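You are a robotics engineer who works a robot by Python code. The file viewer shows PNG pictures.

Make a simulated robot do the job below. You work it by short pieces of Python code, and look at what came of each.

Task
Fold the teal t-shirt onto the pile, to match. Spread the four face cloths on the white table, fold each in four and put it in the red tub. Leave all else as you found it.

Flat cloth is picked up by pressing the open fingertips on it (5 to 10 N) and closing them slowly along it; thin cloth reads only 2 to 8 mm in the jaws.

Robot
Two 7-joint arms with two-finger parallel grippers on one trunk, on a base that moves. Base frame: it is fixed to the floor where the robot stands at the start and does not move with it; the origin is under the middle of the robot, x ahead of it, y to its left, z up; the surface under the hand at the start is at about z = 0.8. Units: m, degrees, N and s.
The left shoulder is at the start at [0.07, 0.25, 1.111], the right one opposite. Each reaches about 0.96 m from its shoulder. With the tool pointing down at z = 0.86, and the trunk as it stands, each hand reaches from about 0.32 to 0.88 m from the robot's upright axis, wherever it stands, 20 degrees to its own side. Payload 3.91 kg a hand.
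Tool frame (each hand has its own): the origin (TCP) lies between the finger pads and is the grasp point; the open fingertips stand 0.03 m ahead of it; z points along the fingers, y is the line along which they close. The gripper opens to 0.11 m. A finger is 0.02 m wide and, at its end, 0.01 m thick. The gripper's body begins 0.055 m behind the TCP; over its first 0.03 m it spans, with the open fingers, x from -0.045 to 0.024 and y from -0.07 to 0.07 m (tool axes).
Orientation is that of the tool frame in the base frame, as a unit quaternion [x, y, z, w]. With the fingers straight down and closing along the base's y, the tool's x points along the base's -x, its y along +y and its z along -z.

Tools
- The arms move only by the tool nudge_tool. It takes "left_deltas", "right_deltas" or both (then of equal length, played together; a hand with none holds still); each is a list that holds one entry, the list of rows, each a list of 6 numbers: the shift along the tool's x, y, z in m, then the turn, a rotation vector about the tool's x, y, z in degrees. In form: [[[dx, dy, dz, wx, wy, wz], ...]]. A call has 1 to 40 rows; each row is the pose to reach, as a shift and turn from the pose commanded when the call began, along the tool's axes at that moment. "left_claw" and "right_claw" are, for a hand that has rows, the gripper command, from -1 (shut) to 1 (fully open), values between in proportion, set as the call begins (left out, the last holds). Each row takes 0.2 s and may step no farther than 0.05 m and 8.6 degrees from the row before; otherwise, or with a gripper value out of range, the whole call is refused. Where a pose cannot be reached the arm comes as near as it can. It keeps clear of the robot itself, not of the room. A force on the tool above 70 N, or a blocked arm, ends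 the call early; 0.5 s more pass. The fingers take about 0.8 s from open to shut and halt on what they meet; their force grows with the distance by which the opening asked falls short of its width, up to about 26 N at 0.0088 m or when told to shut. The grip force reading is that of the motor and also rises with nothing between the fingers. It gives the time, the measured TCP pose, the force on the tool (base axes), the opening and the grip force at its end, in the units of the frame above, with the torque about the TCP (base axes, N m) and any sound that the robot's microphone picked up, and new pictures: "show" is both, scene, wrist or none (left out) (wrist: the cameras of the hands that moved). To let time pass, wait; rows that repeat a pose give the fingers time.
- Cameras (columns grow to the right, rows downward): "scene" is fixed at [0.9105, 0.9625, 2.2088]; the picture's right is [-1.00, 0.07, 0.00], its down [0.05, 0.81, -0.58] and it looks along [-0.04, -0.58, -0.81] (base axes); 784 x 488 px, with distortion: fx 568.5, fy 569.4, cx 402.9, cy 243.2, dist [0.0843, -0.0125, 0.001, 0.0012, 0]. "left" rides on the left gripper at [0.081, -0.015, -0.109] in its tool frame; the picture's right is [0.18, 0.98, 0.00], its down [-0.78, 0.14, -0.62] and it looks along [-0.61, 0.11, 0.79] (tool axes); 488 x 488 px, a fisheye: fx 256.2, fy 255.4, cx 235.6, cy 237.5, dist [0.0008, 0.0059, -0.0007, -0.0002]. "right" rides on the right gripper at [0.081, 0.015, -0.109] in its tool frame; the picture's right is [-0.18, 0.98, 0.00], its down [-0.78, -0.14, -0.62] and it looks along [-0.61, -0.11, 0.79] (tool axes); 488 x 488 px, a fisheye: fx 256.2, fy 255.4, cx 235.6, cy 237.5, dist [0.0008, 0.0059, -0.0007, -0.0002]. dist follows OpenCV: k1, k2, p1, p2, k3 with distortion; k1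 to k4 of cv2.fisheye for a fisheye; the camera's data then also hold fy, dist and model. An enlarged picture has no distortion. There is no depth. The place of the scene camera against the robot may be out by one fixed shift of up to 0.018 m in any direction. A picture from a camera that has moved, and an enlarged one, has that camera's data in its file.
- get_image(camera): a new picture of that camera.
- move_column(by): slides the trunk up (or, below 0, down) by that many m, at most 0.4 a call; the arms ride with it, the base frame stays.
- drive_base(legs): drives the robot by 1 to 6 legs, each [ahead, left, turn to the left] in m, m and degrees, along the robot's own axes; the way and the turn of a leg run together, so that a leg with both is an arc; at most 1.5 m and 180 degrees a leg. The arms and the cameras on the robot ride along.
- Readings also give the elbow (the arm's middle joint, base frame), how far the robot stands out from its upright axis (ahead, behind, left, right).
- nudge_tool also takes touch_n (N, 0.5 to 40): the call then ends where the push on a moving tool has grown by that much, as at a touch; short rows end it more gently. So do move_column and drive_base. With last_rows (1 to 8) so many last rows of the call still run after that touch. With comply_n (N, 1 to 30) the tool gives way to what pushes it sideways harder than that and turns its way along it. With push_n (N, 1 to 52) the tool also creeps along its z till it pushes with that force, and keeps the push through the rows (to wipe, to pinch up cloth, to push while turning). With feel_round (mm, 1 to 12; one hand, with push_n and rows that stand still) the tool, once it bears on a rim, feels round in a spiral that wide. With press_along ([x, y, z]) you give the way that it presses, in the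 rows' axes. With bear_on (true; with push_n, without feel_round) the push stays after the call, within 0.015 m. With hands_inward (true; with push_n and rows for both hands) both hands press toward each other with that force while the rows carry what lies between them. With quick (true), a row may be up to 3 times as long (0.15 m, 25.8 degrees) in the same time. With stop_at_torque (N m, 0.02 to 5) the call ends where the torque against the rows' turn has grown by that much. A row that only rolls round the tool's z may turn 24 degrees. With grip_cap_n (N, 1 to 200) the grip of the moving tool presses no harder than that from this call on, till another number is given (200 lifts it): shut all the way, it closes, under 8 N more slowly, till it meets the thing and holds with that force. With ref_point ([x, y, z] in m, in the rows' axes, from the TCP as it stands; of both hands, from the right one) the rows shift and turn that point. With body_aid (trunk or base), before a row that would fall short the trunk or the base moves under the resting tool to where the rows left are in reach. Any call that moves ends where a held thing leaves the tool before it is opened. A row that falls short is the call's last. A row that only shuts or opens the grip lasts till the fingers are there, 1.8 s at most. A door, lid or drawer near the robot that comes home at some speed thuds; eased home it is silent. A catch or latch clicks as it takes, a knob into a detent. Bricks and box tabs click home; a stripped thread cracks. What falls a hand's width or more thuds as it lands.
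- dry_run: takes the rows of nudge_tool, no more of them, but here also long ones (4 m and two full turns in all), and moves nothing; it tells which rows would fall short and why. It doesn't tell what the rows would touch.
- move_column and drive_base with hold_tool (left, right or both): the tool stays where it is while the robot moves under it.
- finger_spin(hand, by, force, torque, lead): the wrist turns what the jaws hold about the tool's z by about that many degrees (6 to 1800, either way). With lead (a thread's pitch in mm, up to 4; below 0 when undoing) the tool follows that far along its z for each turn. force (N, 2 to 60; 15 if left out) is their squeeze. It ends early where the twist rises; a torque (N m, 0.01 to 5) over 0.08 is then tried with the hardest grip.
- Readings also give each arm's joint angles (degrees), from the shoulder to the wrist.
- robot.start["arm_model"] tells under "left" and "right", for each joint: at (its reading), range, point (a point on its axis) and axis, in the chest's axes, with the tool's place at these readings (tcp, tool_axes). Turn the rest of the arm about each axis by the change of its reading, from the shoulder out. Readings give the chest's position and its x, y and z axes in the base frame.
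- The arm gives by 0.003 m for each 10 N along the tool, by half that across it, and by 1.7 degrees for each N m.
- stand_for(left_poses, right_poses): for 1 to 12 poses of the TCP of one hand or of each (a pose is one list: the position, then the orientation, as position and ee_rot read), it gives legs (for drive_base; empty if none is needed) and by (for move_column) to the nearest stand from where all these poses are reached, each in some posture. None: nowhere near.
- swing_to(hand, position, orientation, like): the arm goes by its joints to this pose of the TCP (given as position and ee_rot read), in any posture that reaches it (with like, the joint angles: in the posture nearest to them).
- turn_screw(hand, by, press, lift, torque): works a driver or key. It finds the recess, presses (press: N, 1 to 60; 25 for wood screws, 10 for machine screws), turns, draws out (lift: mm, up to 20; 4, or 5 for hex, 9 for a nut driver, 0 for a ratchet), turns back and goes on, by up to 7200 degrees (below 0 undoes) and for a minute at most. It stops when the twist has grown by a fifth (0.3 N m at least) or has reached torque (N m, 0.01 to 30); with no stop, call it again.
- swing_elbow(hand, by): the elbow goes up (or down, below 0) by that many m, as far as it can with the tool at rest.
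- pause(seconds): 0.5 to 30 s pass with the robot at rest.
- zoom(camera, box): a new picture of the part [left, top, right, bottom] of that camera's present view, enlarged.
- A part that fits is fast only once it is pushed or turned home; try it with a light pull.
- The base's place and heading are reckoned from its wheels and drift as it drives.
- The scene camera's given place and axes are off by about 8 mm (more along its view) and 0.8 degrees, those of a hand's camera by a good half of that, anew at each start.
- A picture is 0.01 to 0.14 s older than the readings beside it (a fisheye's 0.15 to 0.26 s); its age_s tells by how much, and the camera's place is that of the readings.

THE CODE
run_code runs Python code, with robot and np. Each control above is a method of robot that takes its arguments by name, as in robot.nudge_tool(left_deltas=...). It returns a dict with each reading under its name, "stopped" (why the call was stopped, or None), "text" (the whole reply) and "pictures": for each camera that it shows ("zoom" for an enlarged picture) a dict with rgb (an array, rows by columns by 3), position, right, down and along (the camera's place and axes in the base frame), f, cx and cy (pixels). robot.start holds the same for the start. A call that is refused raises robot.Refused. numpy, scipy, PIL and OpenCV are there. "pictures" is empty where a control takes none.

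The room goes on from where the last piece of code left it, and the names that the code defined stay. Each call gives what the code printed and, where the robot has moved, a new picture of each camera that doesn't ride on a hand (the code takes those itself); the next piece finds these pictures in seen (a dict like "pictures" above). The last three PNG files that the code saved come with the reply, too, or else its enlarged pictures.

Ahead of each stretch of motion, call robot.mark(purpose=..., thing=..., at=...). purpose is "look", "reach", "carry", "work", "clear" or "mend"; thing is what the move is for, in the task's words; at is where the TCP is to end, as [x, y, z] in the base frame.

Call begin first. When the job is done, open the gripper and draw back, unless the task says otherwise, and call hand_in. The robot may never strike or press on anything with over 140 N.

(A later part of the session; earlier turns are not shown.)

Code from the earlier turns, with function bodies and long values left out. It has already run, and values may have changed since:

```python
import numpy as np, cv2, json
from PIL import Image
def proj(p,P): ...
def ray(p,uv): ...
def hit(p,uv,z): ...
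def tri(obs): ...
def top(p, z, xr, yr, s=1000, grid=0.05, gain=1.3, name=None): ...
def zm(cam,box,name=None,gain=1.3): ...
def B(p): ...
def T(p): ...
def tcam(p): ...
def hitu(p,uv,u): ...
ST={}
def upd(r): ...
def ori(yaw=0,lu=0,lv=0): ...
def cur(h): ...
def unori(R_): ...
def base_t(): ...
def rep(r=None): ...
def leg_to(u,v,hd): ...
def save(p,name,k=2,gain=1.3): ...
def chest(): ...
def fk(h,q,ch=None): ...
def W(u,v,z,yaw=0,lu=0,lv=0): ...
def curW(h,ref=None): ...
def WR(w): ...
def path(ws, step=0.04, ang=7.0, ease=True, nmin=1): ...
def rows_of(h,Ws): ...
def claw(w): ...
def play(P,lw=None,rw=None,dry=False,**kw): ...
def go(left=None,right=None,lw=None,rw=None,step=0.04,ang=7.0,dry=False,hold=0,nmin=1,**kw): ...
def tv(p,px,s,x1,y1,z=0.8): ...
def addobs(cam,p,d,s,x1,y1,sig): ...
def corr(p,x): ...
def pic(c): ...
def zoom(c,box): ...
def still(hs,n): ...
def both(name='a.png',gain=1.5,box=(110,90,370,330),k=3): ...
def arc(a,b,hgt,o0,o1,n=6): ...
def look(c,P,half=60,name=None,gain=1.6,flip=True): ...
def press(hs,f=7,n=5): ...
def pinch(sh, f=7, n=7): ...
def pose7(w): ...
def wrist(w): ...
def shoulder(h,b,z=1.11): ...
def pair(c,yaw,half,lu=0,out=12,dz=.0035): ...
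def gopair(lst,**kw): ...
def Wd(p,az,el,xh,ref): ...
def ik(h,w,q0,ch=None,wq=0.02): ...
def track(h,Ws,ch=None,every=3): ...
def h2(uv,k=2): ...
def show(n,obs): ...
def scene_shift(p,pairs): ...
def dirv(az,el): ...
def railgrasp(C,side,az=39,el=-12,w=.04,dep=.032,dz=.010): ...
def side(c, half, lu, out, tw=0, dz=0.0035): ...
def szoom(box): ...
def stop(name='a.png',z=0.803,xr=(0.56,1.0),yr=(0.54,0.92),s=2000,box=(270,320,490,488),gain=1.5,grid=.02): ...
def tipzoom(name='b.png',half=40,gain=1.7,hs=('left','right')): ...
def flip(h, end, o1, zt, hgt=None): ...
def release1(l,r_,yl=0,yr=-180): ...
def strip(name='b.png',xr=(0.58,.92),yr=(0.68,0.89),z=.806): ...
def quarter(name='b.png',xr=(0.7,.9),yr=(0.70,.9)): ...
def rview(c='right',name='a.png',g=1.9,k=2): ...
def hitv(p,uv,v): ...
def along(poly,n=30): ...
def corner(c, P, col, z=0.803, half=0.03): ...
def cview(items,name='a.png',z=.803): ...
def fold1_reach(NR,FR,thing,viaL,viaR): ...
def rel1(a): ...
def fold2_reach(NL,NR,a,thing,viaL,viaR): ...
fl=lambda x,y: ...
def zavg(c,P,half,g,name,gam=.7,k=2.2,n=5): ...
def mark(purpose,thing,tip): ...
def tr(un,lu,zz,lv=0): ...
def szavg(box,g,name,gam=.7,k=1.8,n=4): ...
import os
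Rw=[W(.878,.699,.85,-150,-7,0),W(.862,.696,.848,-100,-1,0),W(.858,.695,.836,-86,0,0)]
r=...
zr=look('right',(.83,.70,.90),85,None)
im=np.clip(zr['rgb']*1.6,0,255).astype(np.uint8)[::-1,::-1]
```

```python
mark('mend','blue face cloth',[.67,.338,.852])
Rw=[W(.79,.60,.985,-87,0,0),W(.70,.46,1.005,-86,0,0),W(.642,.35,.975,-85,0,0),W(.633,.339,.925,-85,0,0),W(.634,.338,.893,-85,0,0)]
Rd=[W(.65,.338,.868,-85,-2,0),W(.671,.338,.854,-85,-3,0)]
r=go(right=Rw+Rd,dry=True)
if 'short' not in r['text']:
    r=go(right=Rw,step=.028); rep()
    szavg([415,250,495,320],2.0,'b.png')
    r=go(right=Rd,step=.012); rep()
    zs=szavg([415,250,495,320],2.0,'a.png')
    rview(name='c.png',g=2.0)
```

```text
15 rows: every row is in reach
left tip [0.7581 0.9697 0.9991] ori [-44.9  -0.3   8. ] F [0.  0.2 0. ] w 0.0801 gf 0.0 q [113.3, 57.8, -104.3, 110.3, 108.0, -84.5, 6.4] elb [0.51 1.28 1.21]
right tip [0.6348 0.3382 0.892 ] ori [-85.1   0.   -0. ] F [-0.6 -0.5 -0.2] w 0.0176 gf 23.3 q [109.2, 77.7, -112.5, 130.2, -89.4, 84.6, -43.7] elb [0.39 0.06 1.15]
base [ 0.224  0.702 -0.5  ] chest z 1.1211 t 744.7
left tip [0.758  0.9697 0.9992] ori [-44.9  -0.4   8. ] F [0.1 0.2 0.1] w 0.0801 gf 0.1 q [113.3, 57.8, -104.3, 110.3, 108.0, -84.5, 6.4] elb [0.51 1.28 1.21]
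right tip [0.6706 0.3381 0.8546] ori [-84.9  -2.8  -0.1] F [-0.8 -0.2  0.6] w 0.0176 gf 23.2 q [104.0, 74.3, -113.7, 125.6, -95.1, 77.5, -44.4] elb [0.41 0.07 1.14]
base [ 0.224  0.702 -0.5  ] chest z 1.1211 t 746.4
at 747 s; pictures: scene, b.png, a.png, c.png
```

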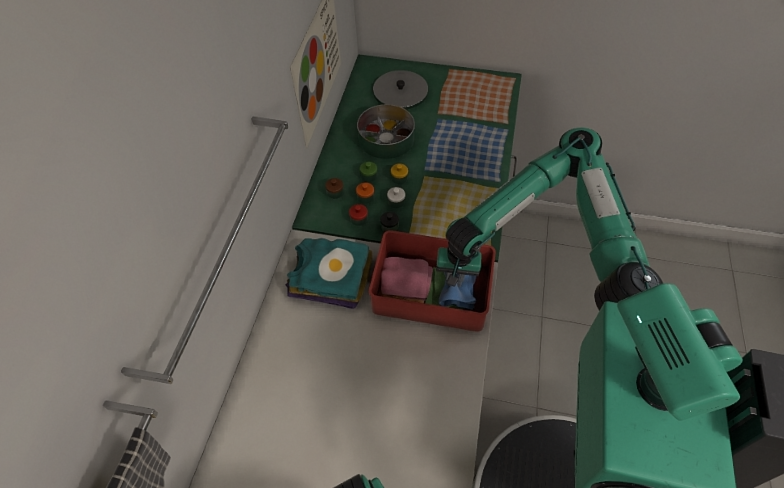

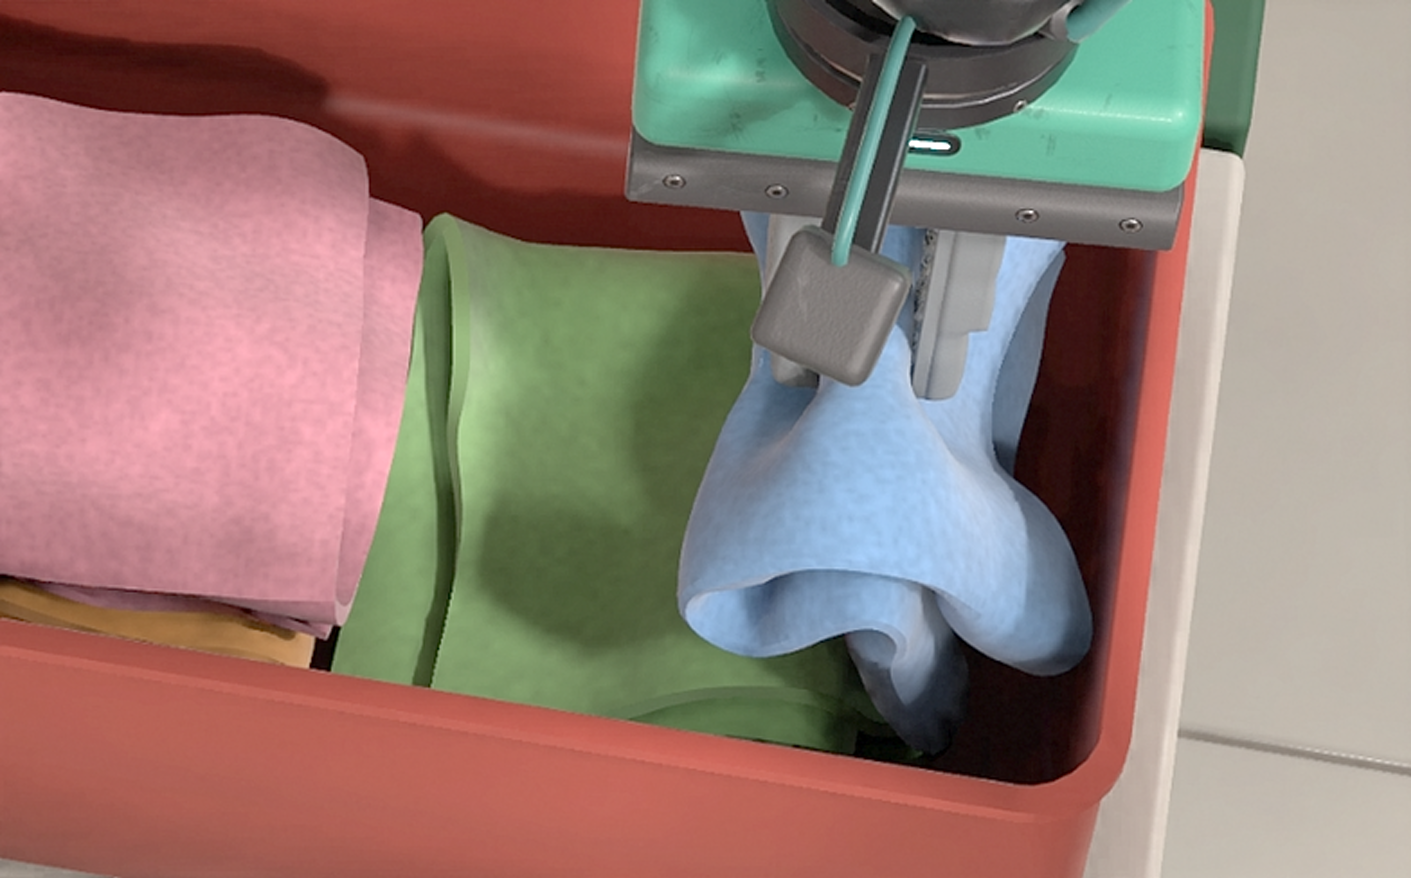

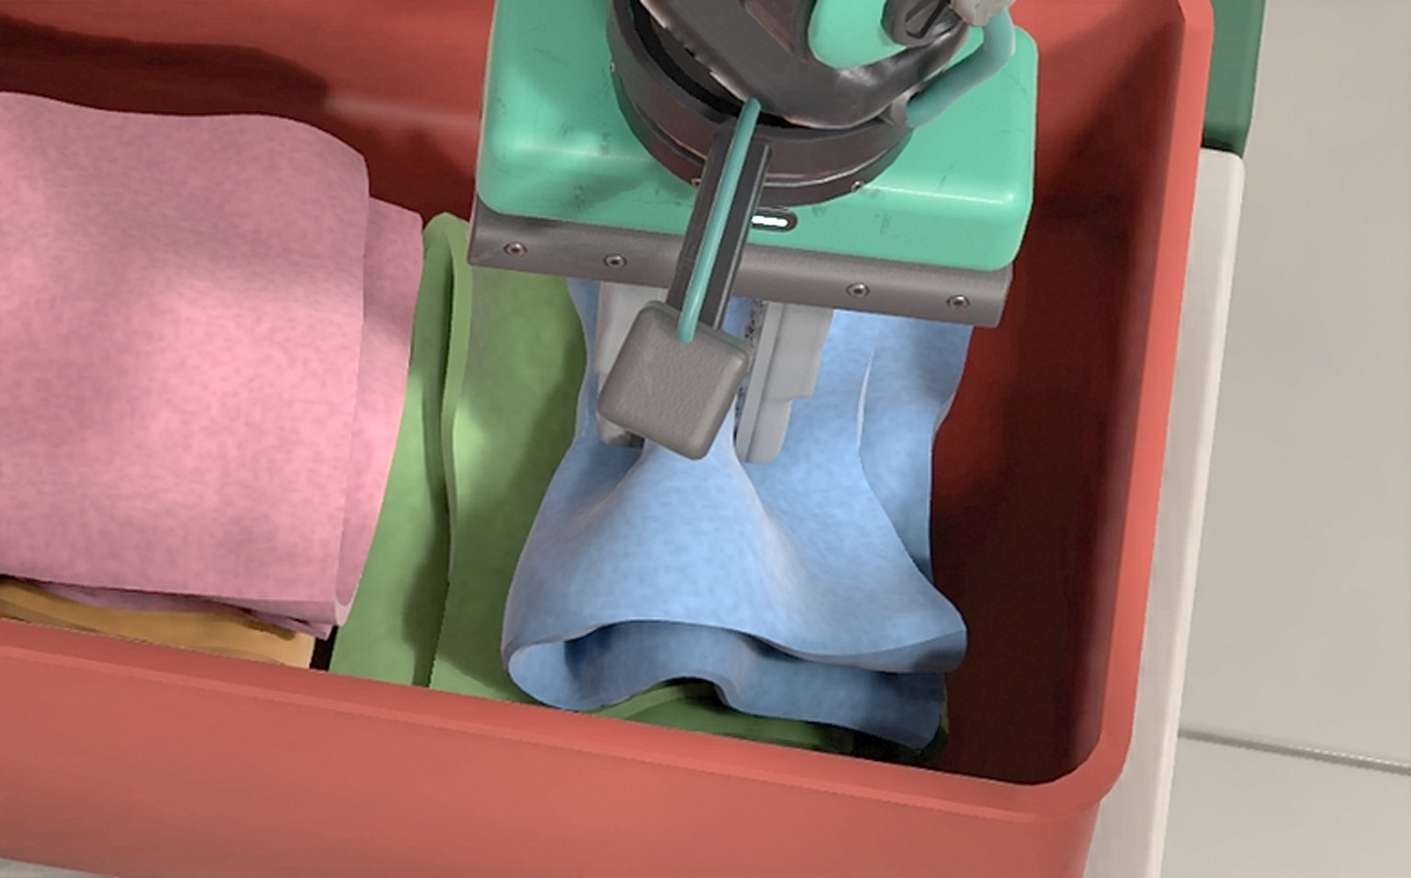

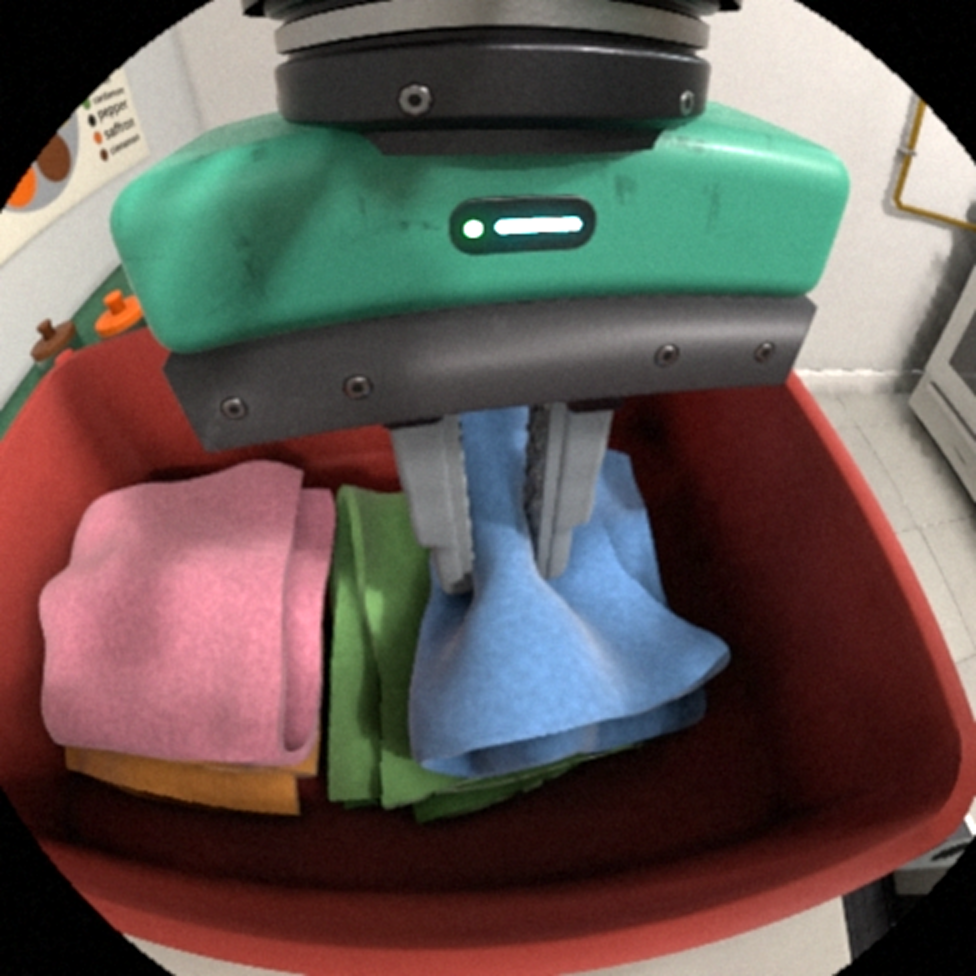

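```python
w=curW('right',-85)
r=play({'right':[w+np.array([.019,.0015,-.010,0,1.5,0])*k for k in(.25,.55,.85,1,1)]},rw=.068); rep()
szavg([415,250,495,320],2.0,'b.png')
mark('clear','blue face cloth',[.69,.345,.90])
r=go(right=[W(.69,.34,.865,-85,-1,0),W(.69,.345,.90,-86,0,0)],step=.02); rep()
zs=szavg([415,250,495,320],2.0,'a.png')
rview(name='c.png',g=2.0)
```

```text
left tip [0.7581 0.9697 0.9992] ori [-44.9  -0.4   8. ] F [0.1 0.3 0.1] w 0.0801 gf 0.0 q [113.3, 57.8, -104.3, 110.3, 108.0, -84.5, 6.4] elb [0.51 1.28 1.21]
right tip [0.6894 0.3395 0.8446] ori [-84.9  -1.6  -0. ] F [-1.6 -0.5  1.3] w 0.0678 gf 0.4 q [102.4, 71.2, -113.6, 121.6, -94.2, 76.6, -45.4] elb [0.43 0.08 1.14]
base [ 0.224  0.702 -0.5  ] chest z 1.1211 t 747.8
left tip [0.758  0.9698 0.9988] ori [-44.9  -0.2   8. ] F [0.  0.3 0. ] w 0.0801 gf 0.0 q [113.1, 57.8, -104.4, 110.4, 107.8, -84.2, 6.4] elb [0.51 1.28 1.21]
right tip [0.69   0.3454 0.8998] ori [-86.    0.2   0.1] F [-0.5 -0.3  0.1] w 0.0678 gf 0.0 q [107.3, 70.4, -110.4, 121.3, -87.3, 83.7, -44.7] elb [0.43 0.08 1.16]
base [ 0.224  0.702 -0.5  ] chest z 1.1235 t 751.0
at 751 s; pictures: scene, b.png, a.png, c.png
```

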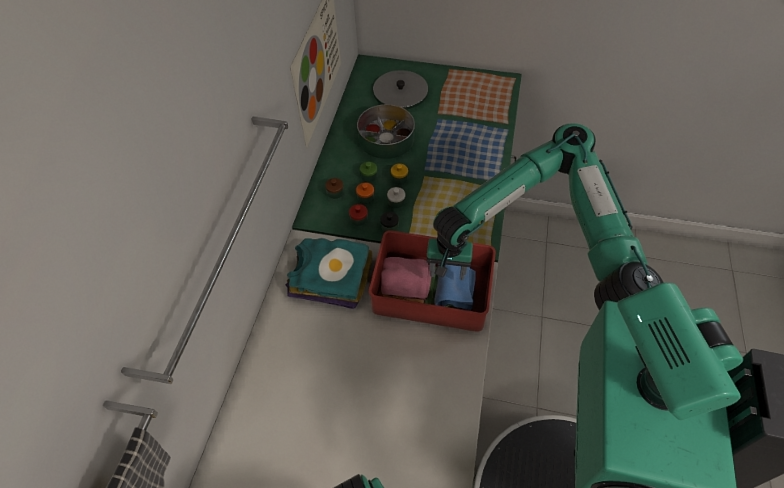

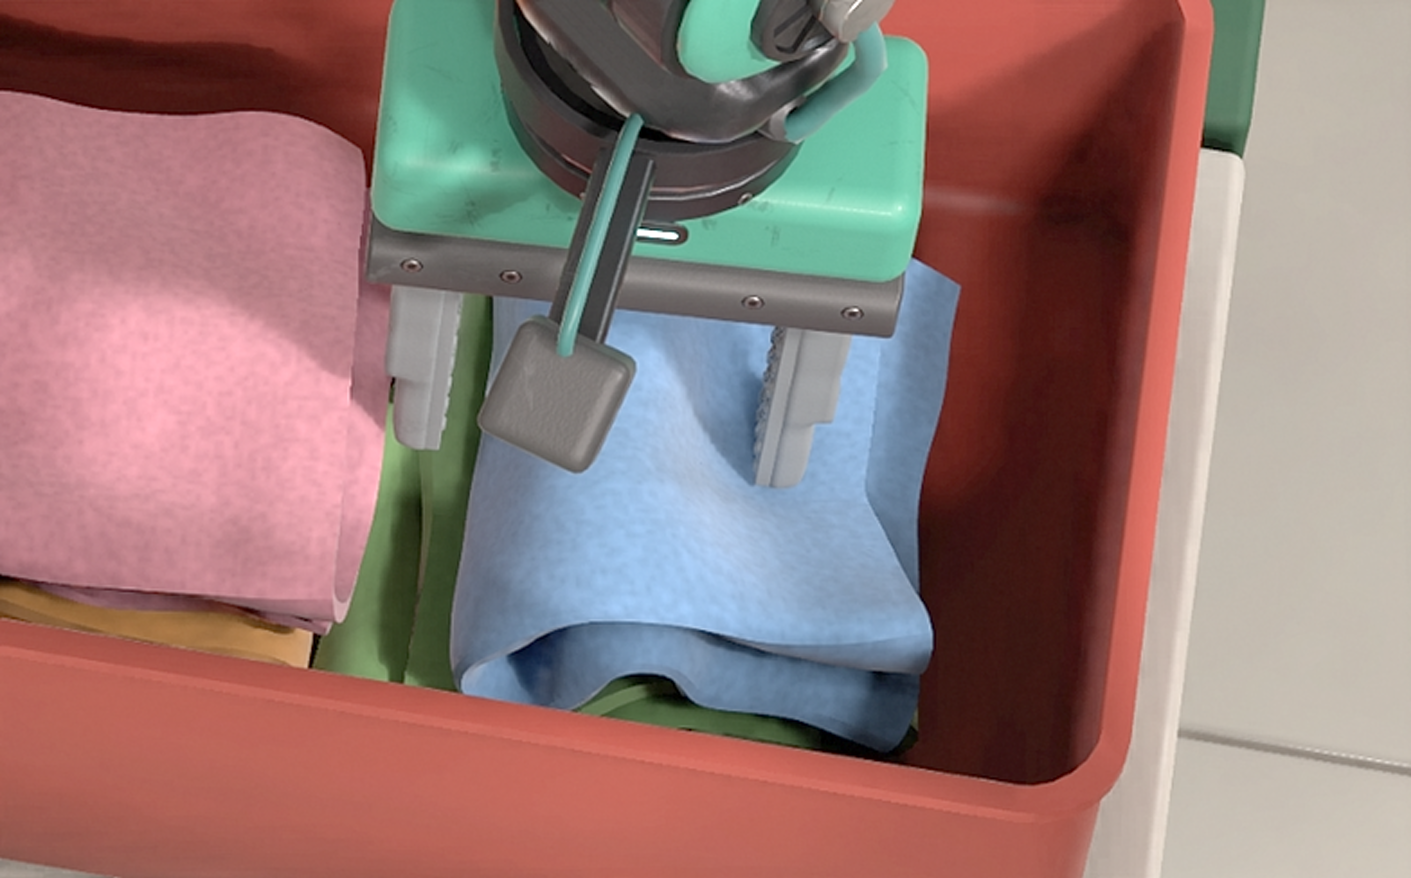

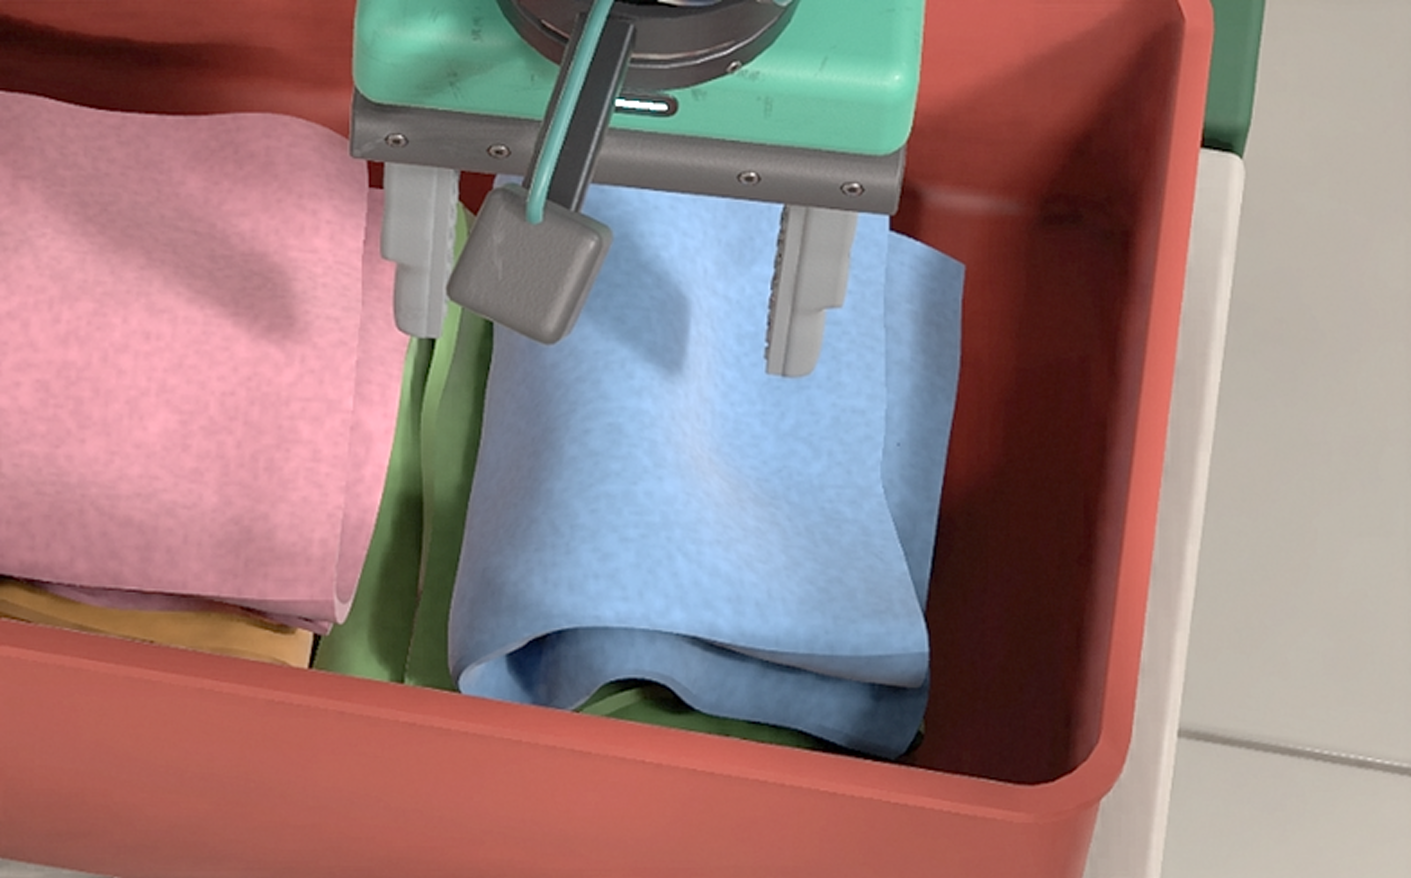

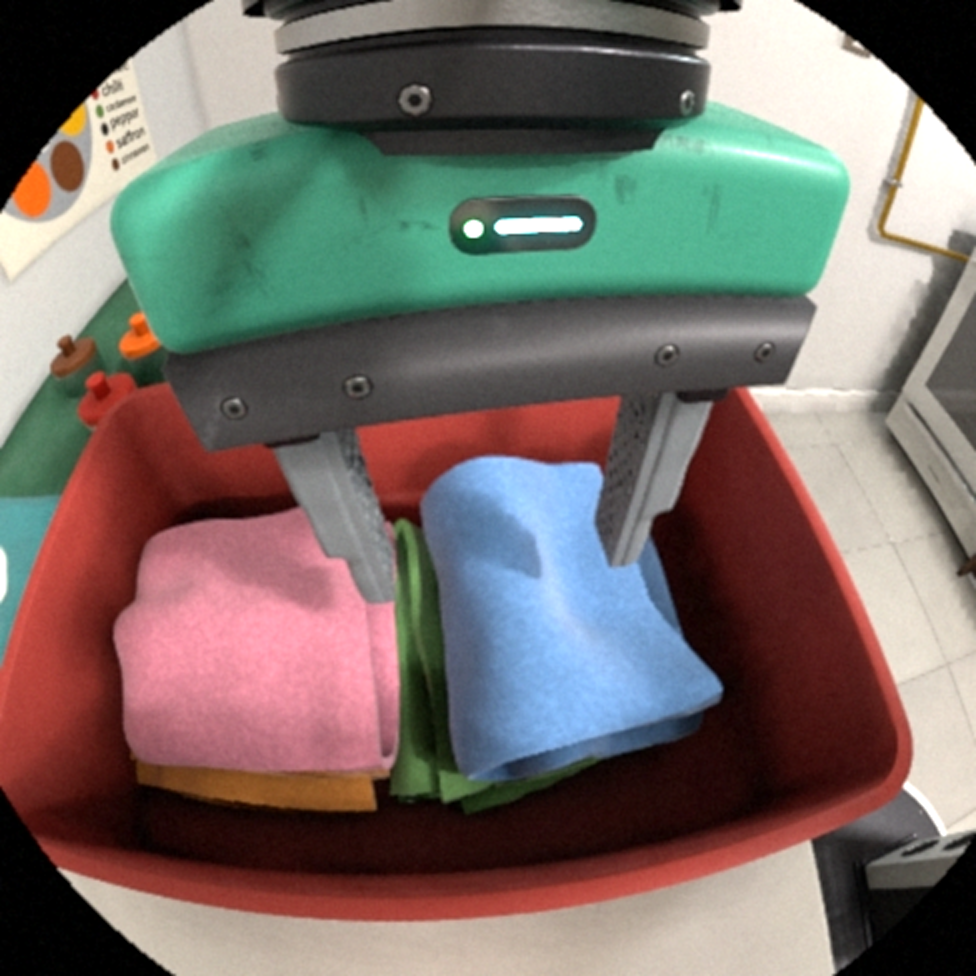

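```python
for k,(x,y,zz) in {'fold mid':(483,430,.85),'fold L':(452,670,.845),'crest':(620,400,.875),'rear foot':(740,470,.852),'top end':(884,440,.85),'l2 end':(950,450,.84),'l2 corner':(964,265,.835),'tunnel':(635,680,.86),'green end':(405,450,.83),'pink end':(395,450,.85)}.items():
    print(k,hit(zs,(x/1.8,y/1.8),zz).round(3))
zr=zavg('right',(.67,.37,.85),75,2.0,'b0.png'); Image.open('b0.png').rotate(180).save('b.png'); os.remove('b0.png')
```

```text
fold mid [0.71 0.35 0.85]
fold L [0.707 0.408 0.845]
crest [0.681 0.352 0.875]
rear foot [0.653 0.351 0.852]
top end [0.624 0.336 0.85 ]
l2 end [0.609 0.329 0.84 ]
l2 corner [0.612 0.278 0.835]
tunnel [0.668 0.411 0.86 ]
green end [0.727 0.347 0.83 ]
pink end [0.728 0.359 0.85 ]
at 751 s; pictures: b.png
```

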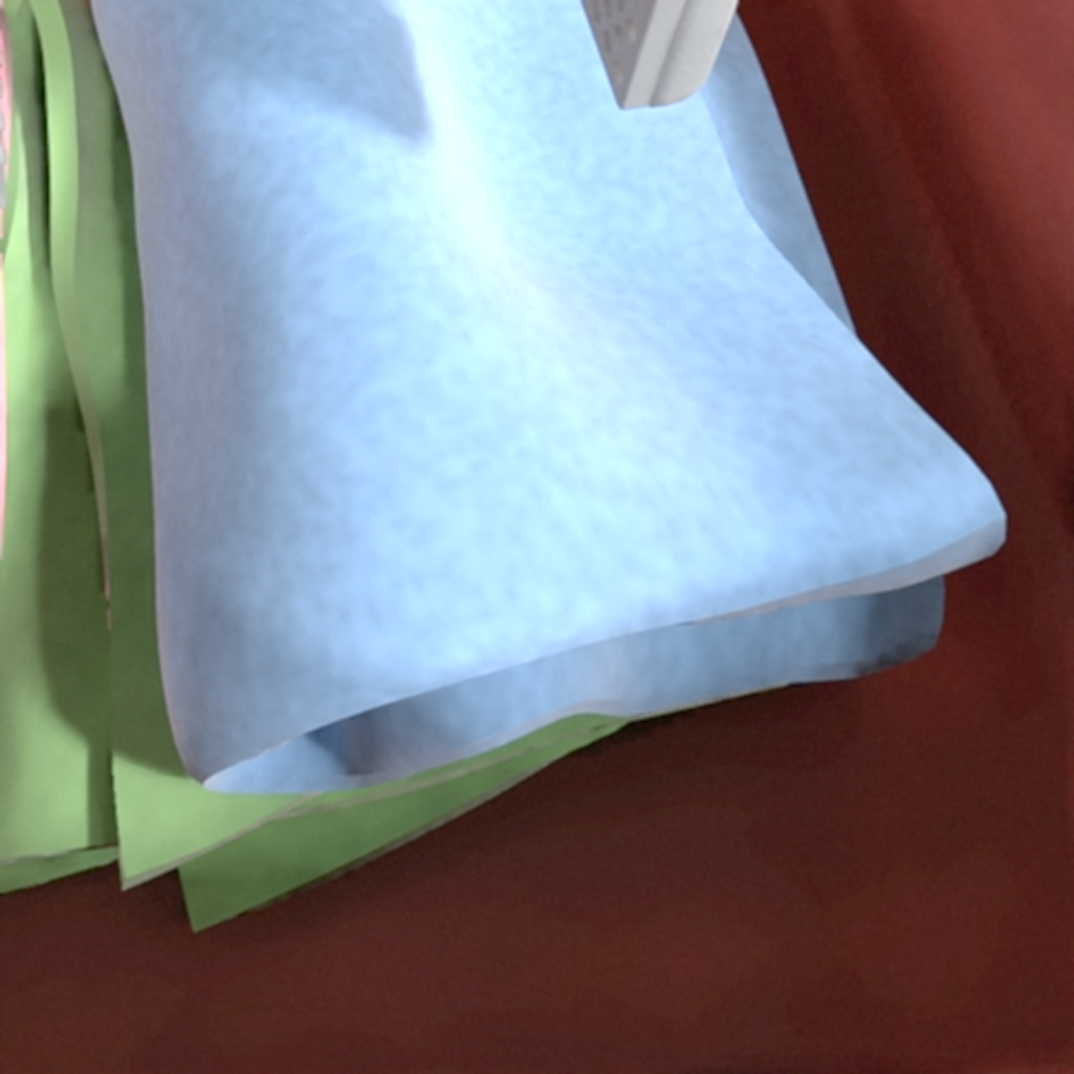

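```python
mark('mend','blue face cloth',[.673,.342,.843])
r=go(right=[W(.674,.342,.875,-86,0,0),W(.674,.342,.848,-86,0,0)],rw=.043,step=.015)
r=press(['right'],f=4,n=3); rep()
szavg([415,250,495,320],2.0,'b.png',n=2)
r=play(still(['right'],5),rw=.078,push_n=4); rep()
zs=szavg([415,250,495,320],2.0,'a.png',n=2)
rview(name='c.png',g=2.0)
```

```text
left tip [0.7579 0.9699 0.9991] ori [-44.9  -0.3   8. ] F [-0.1  0.3  0. ] w 0.0801 gf 0.1 q [113.1, 57.8, -104.4, 110.4, 107.8, -84.2, 6.4] elb [0.51 1.28 1.21]
right tip [0.675  0.342  0.8449] ori [-86.   -0.3   0. ] F [-0.4  0.1  2.4] w 0.0426 gf 0.1 q [101.3, 72.0, -112.7, 123.2, -94.0, 77.9, -43.5] elb [0.42 0.08 1.14]
base [ 0.224  0.702 -0.5  ] chest z 1.1235 t 755.1
left tip [0.7579 0.9699 0.9992] ori [-44.9  -0.3   8. ] F [0.  0.3 0.1] w 0.0801 gf 0.1 q [113.1, 57.8, -104.4, 110.4, 107.8, -84.2, 6.4] elb [0.51 1.28 1.21]
right tip [0.6745 0.3417 0.8418] ori [-86.   -0.2  -0. ] F [ 0.1 -0.3  1.2] w 0.0776 gf 0.1 q [101.0, 72.0, -112.8, 123.1, -94.2, 77.6, -43.6] elb [0.43 0.08 1.14]
base [ 0.224  0.702 -0.5  ] chest z 1.1235 t 756.9
at 757 s; pictures: scene, b.png, a.png, c.png
```

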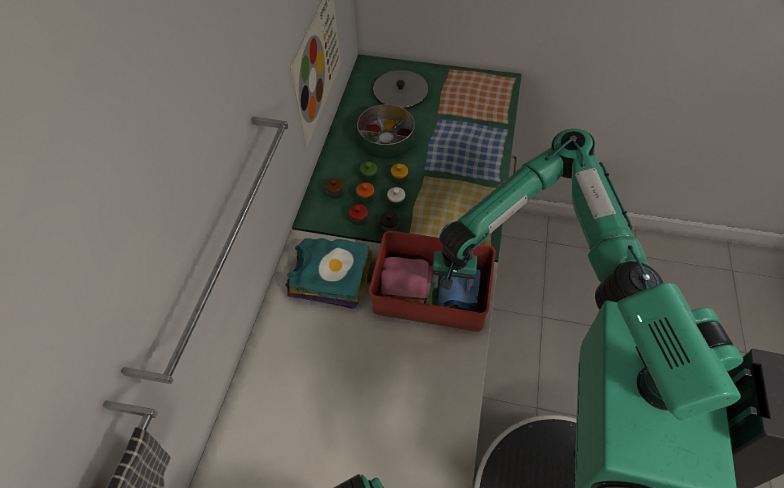

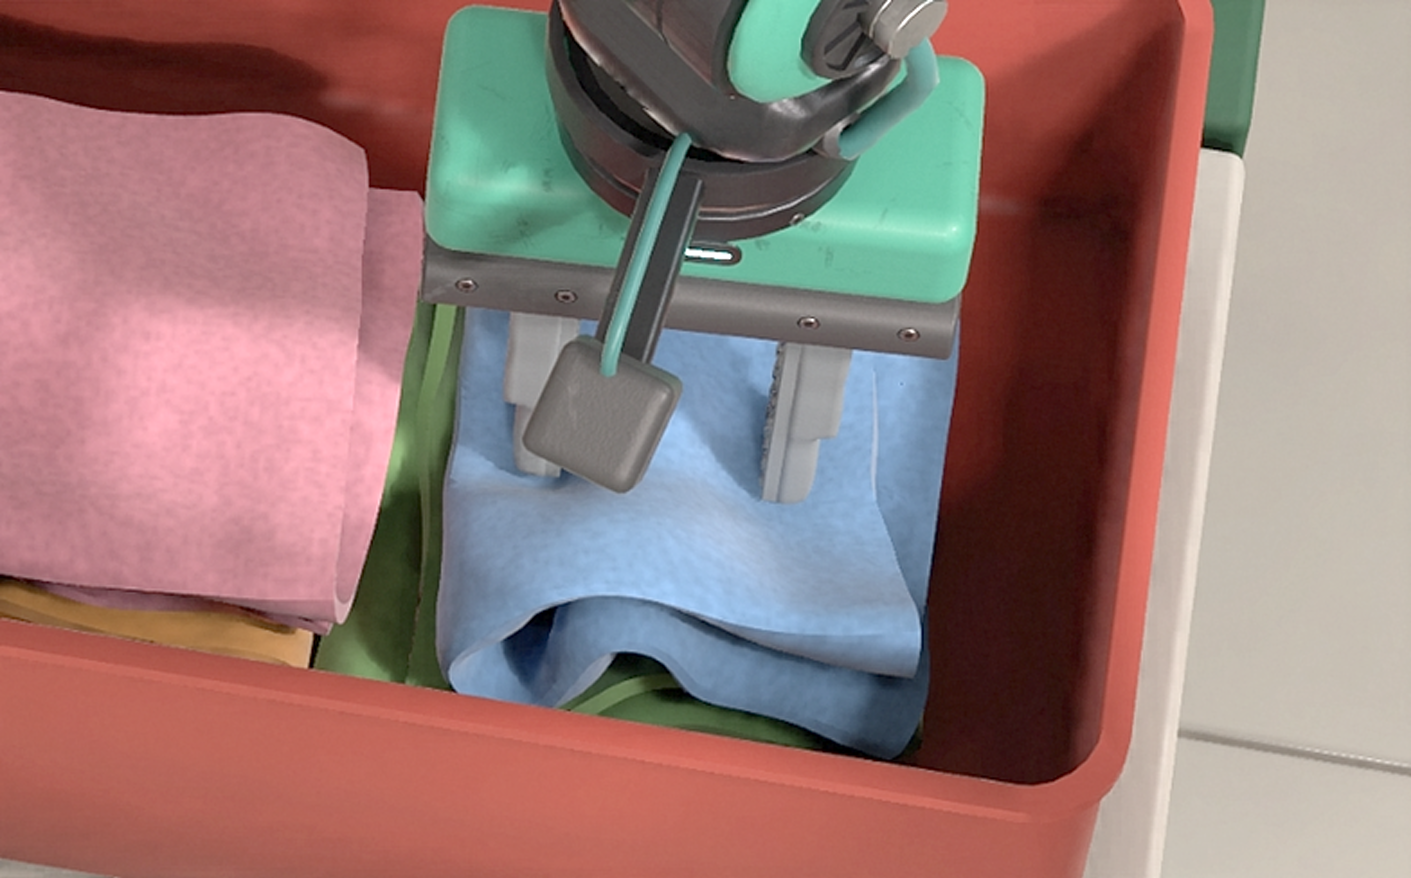

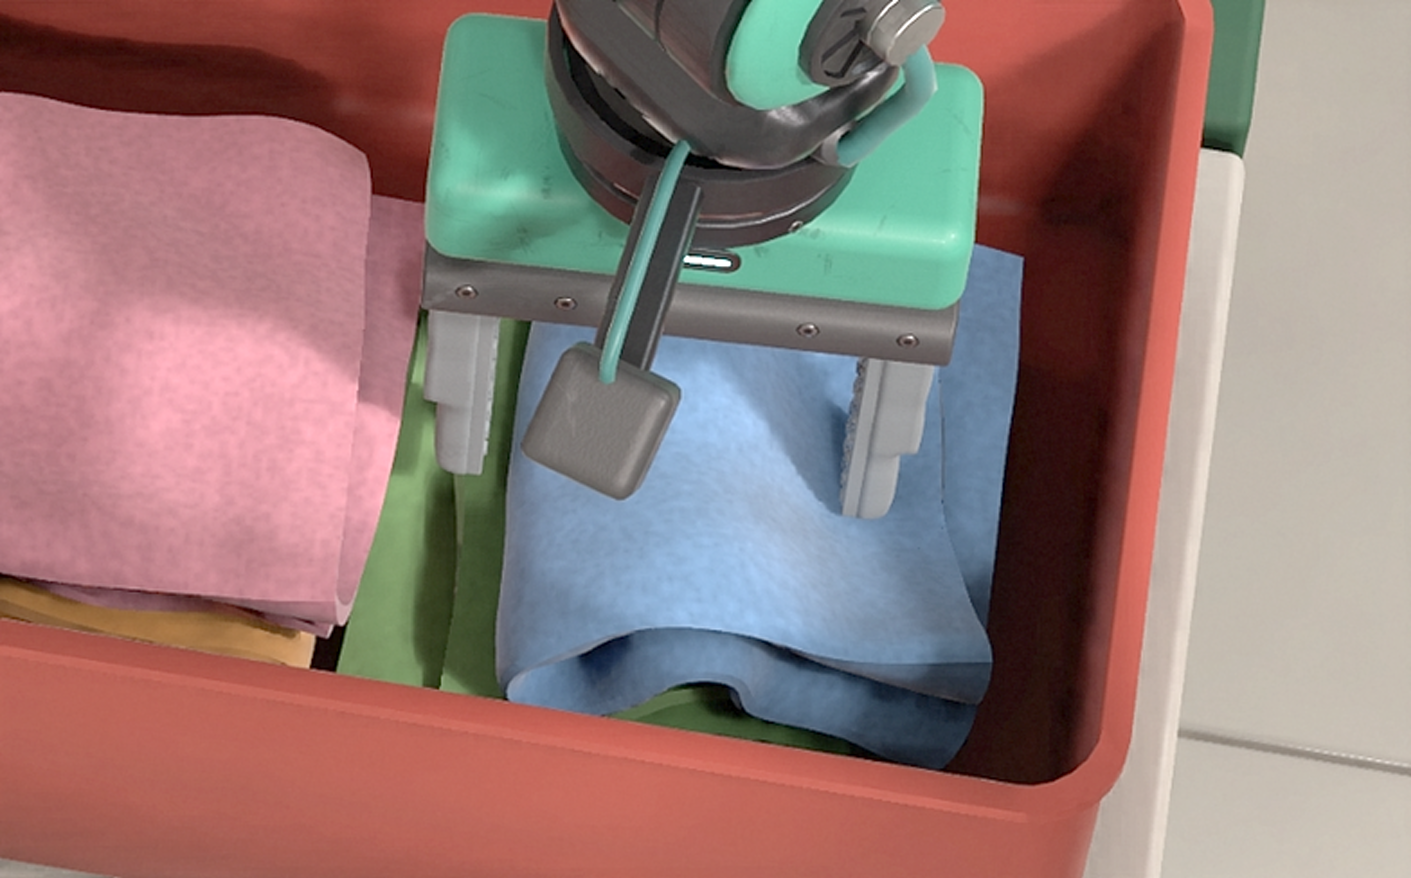

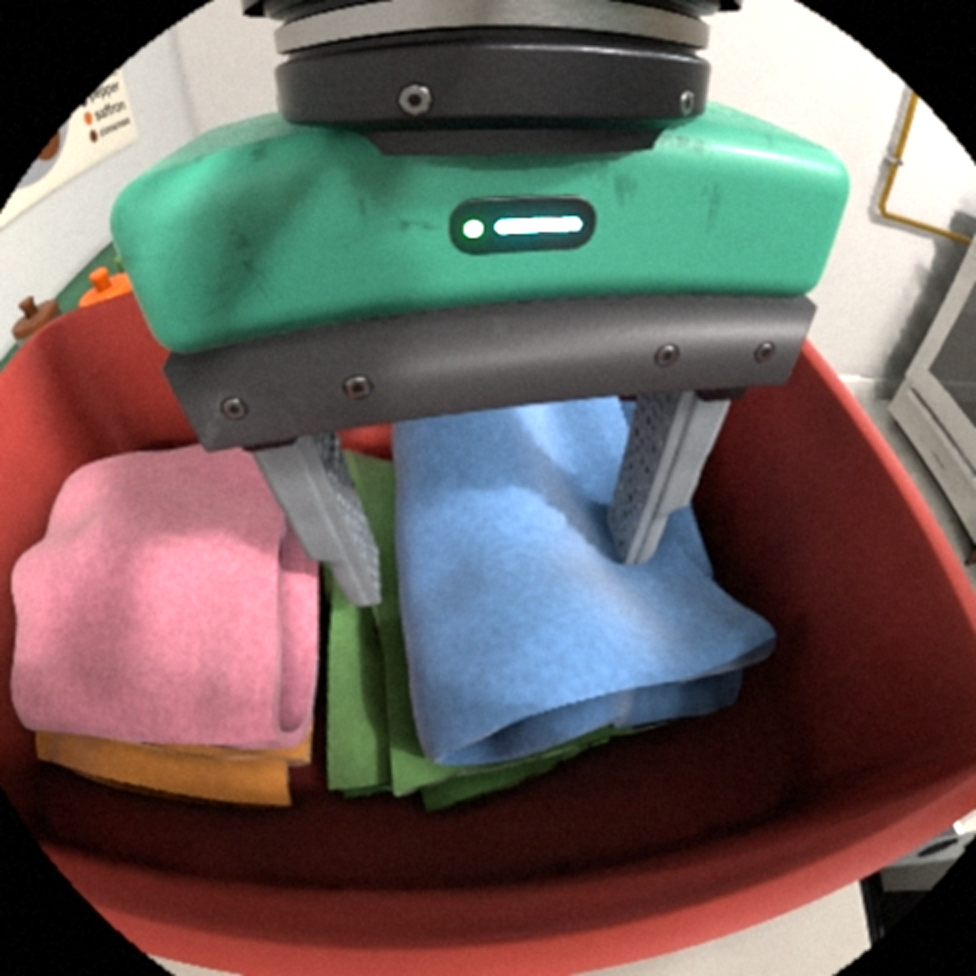

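```python
mark('mend','blue face cloth',[.675,.343,.836])
r=go(right=[W(.672,.343,.868,-86,3,0),W(.664,.344,.88,-86,8,0)],step=.02)
r=go(right=[W(.660,.344,.865,-86,10,0),W(.659,.344,.845,-86,10,0)],rw=.044,step=.012,nmin=3)
r=press(['right'],f=6,n=3); rep()
szavg([415,250,495,320],2.0,'b.png',n=2)
rview(name='c.png',g=2.0)
```

```text
left tip [0.7579 0.97   0.9992] ori [-44.9  -0.3   8. ] F [ 0.   0.3 -0.1] w 0.0801 gf 0.0 q [113.1, 57.8, -104.4, 110.4, 107.8, -84.2, 6.4] elb [0.51 1.28 1.21]
right tip [0.6591 0.3445 0.8427] ori [-86.    9.7   0.2] F [ 0.4 -0.7  4.2] w 0.0437 gf 0.1 q [99.5, 69.1, -111.4, 119.5, -86.1, 83.9, -45.6] elb [0.44 0.08 1.14]
base [ 0.224  0.702 -0.5  ] chest z 1.1235 t 761.7
at 764 s; pictures: scene, b.png, c.png
```

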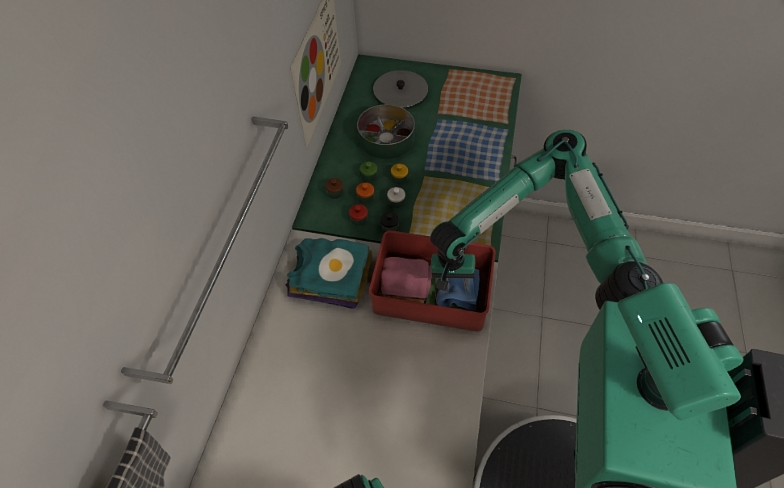

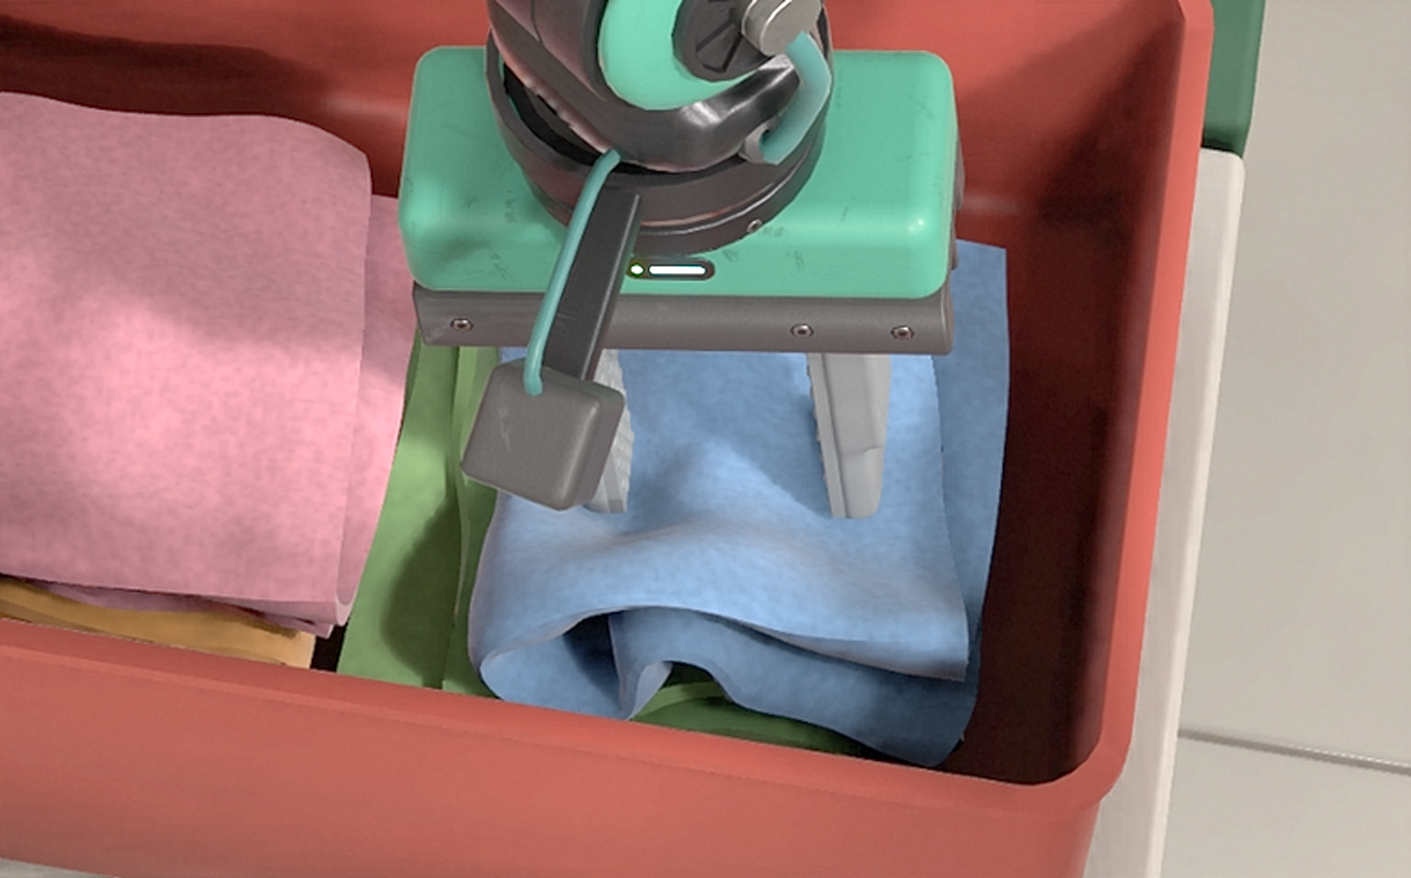

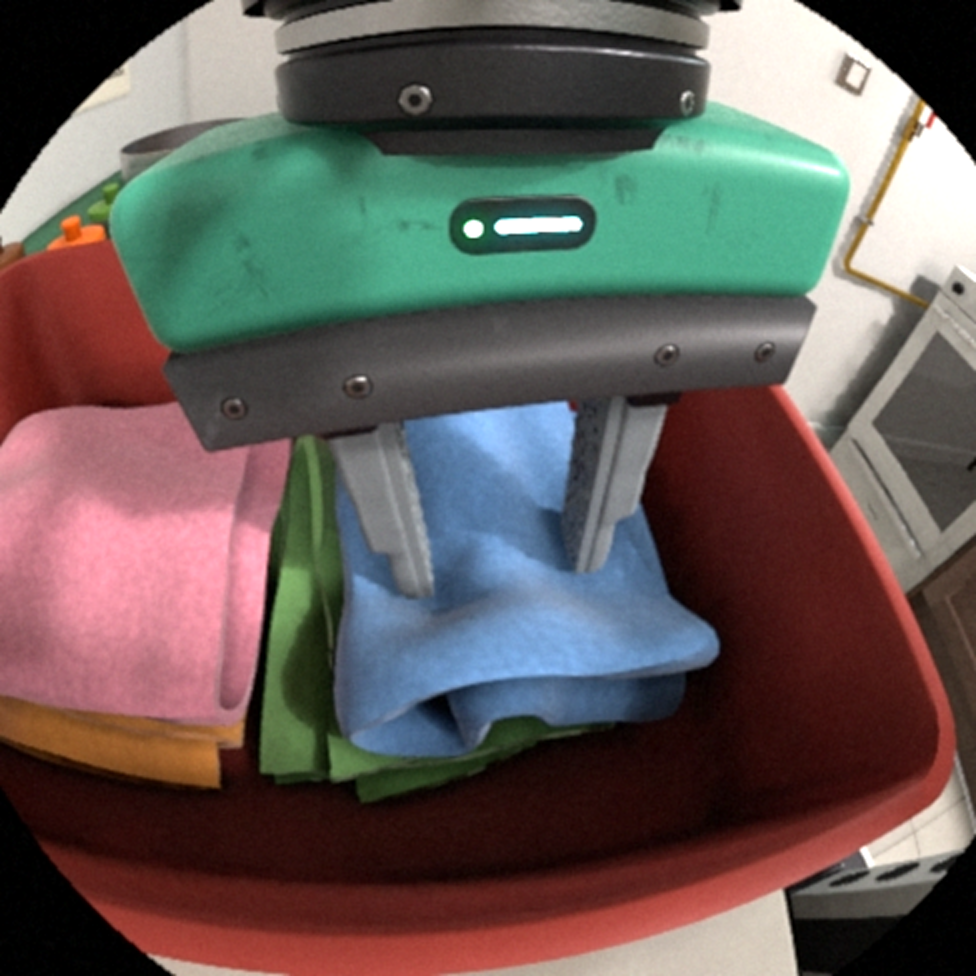

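```python
for k,wd in enumerate((.055,.066,.076)):
    w=curW('right',-86)
    r=play({'right':[w+np.array([.0055,.0004,0,0,0,0])*f for f in(.7,1)]},rw=wd,push_n=6)
    print(curW('right',-86).round(3),T(ST['right_wrist_force']).round(1),ST['right_grip_width'])
zs=szavg([415,250,495,320],2.0,'a.png',n=2)
rview(name='c.png',g=2.0)
```

```text
[  0.664   0.345   0.841 -86.045   9.66    0.237] [-2.2 -0.8  4.1] 0.0543
[  0.668   0.345   0.839 -86.045   9.727   0.33 ] [-2.9 -0.9  4.9] 0.0658
[ 6.7300e-01  3.4500e-01  8.3800e-01 -8.6045e+01  9.7120e+00 -8.3000e-02] [-2.8 -1.   5.2] 0.075
at 771 s; pictures: scene, a.png, c.png
```

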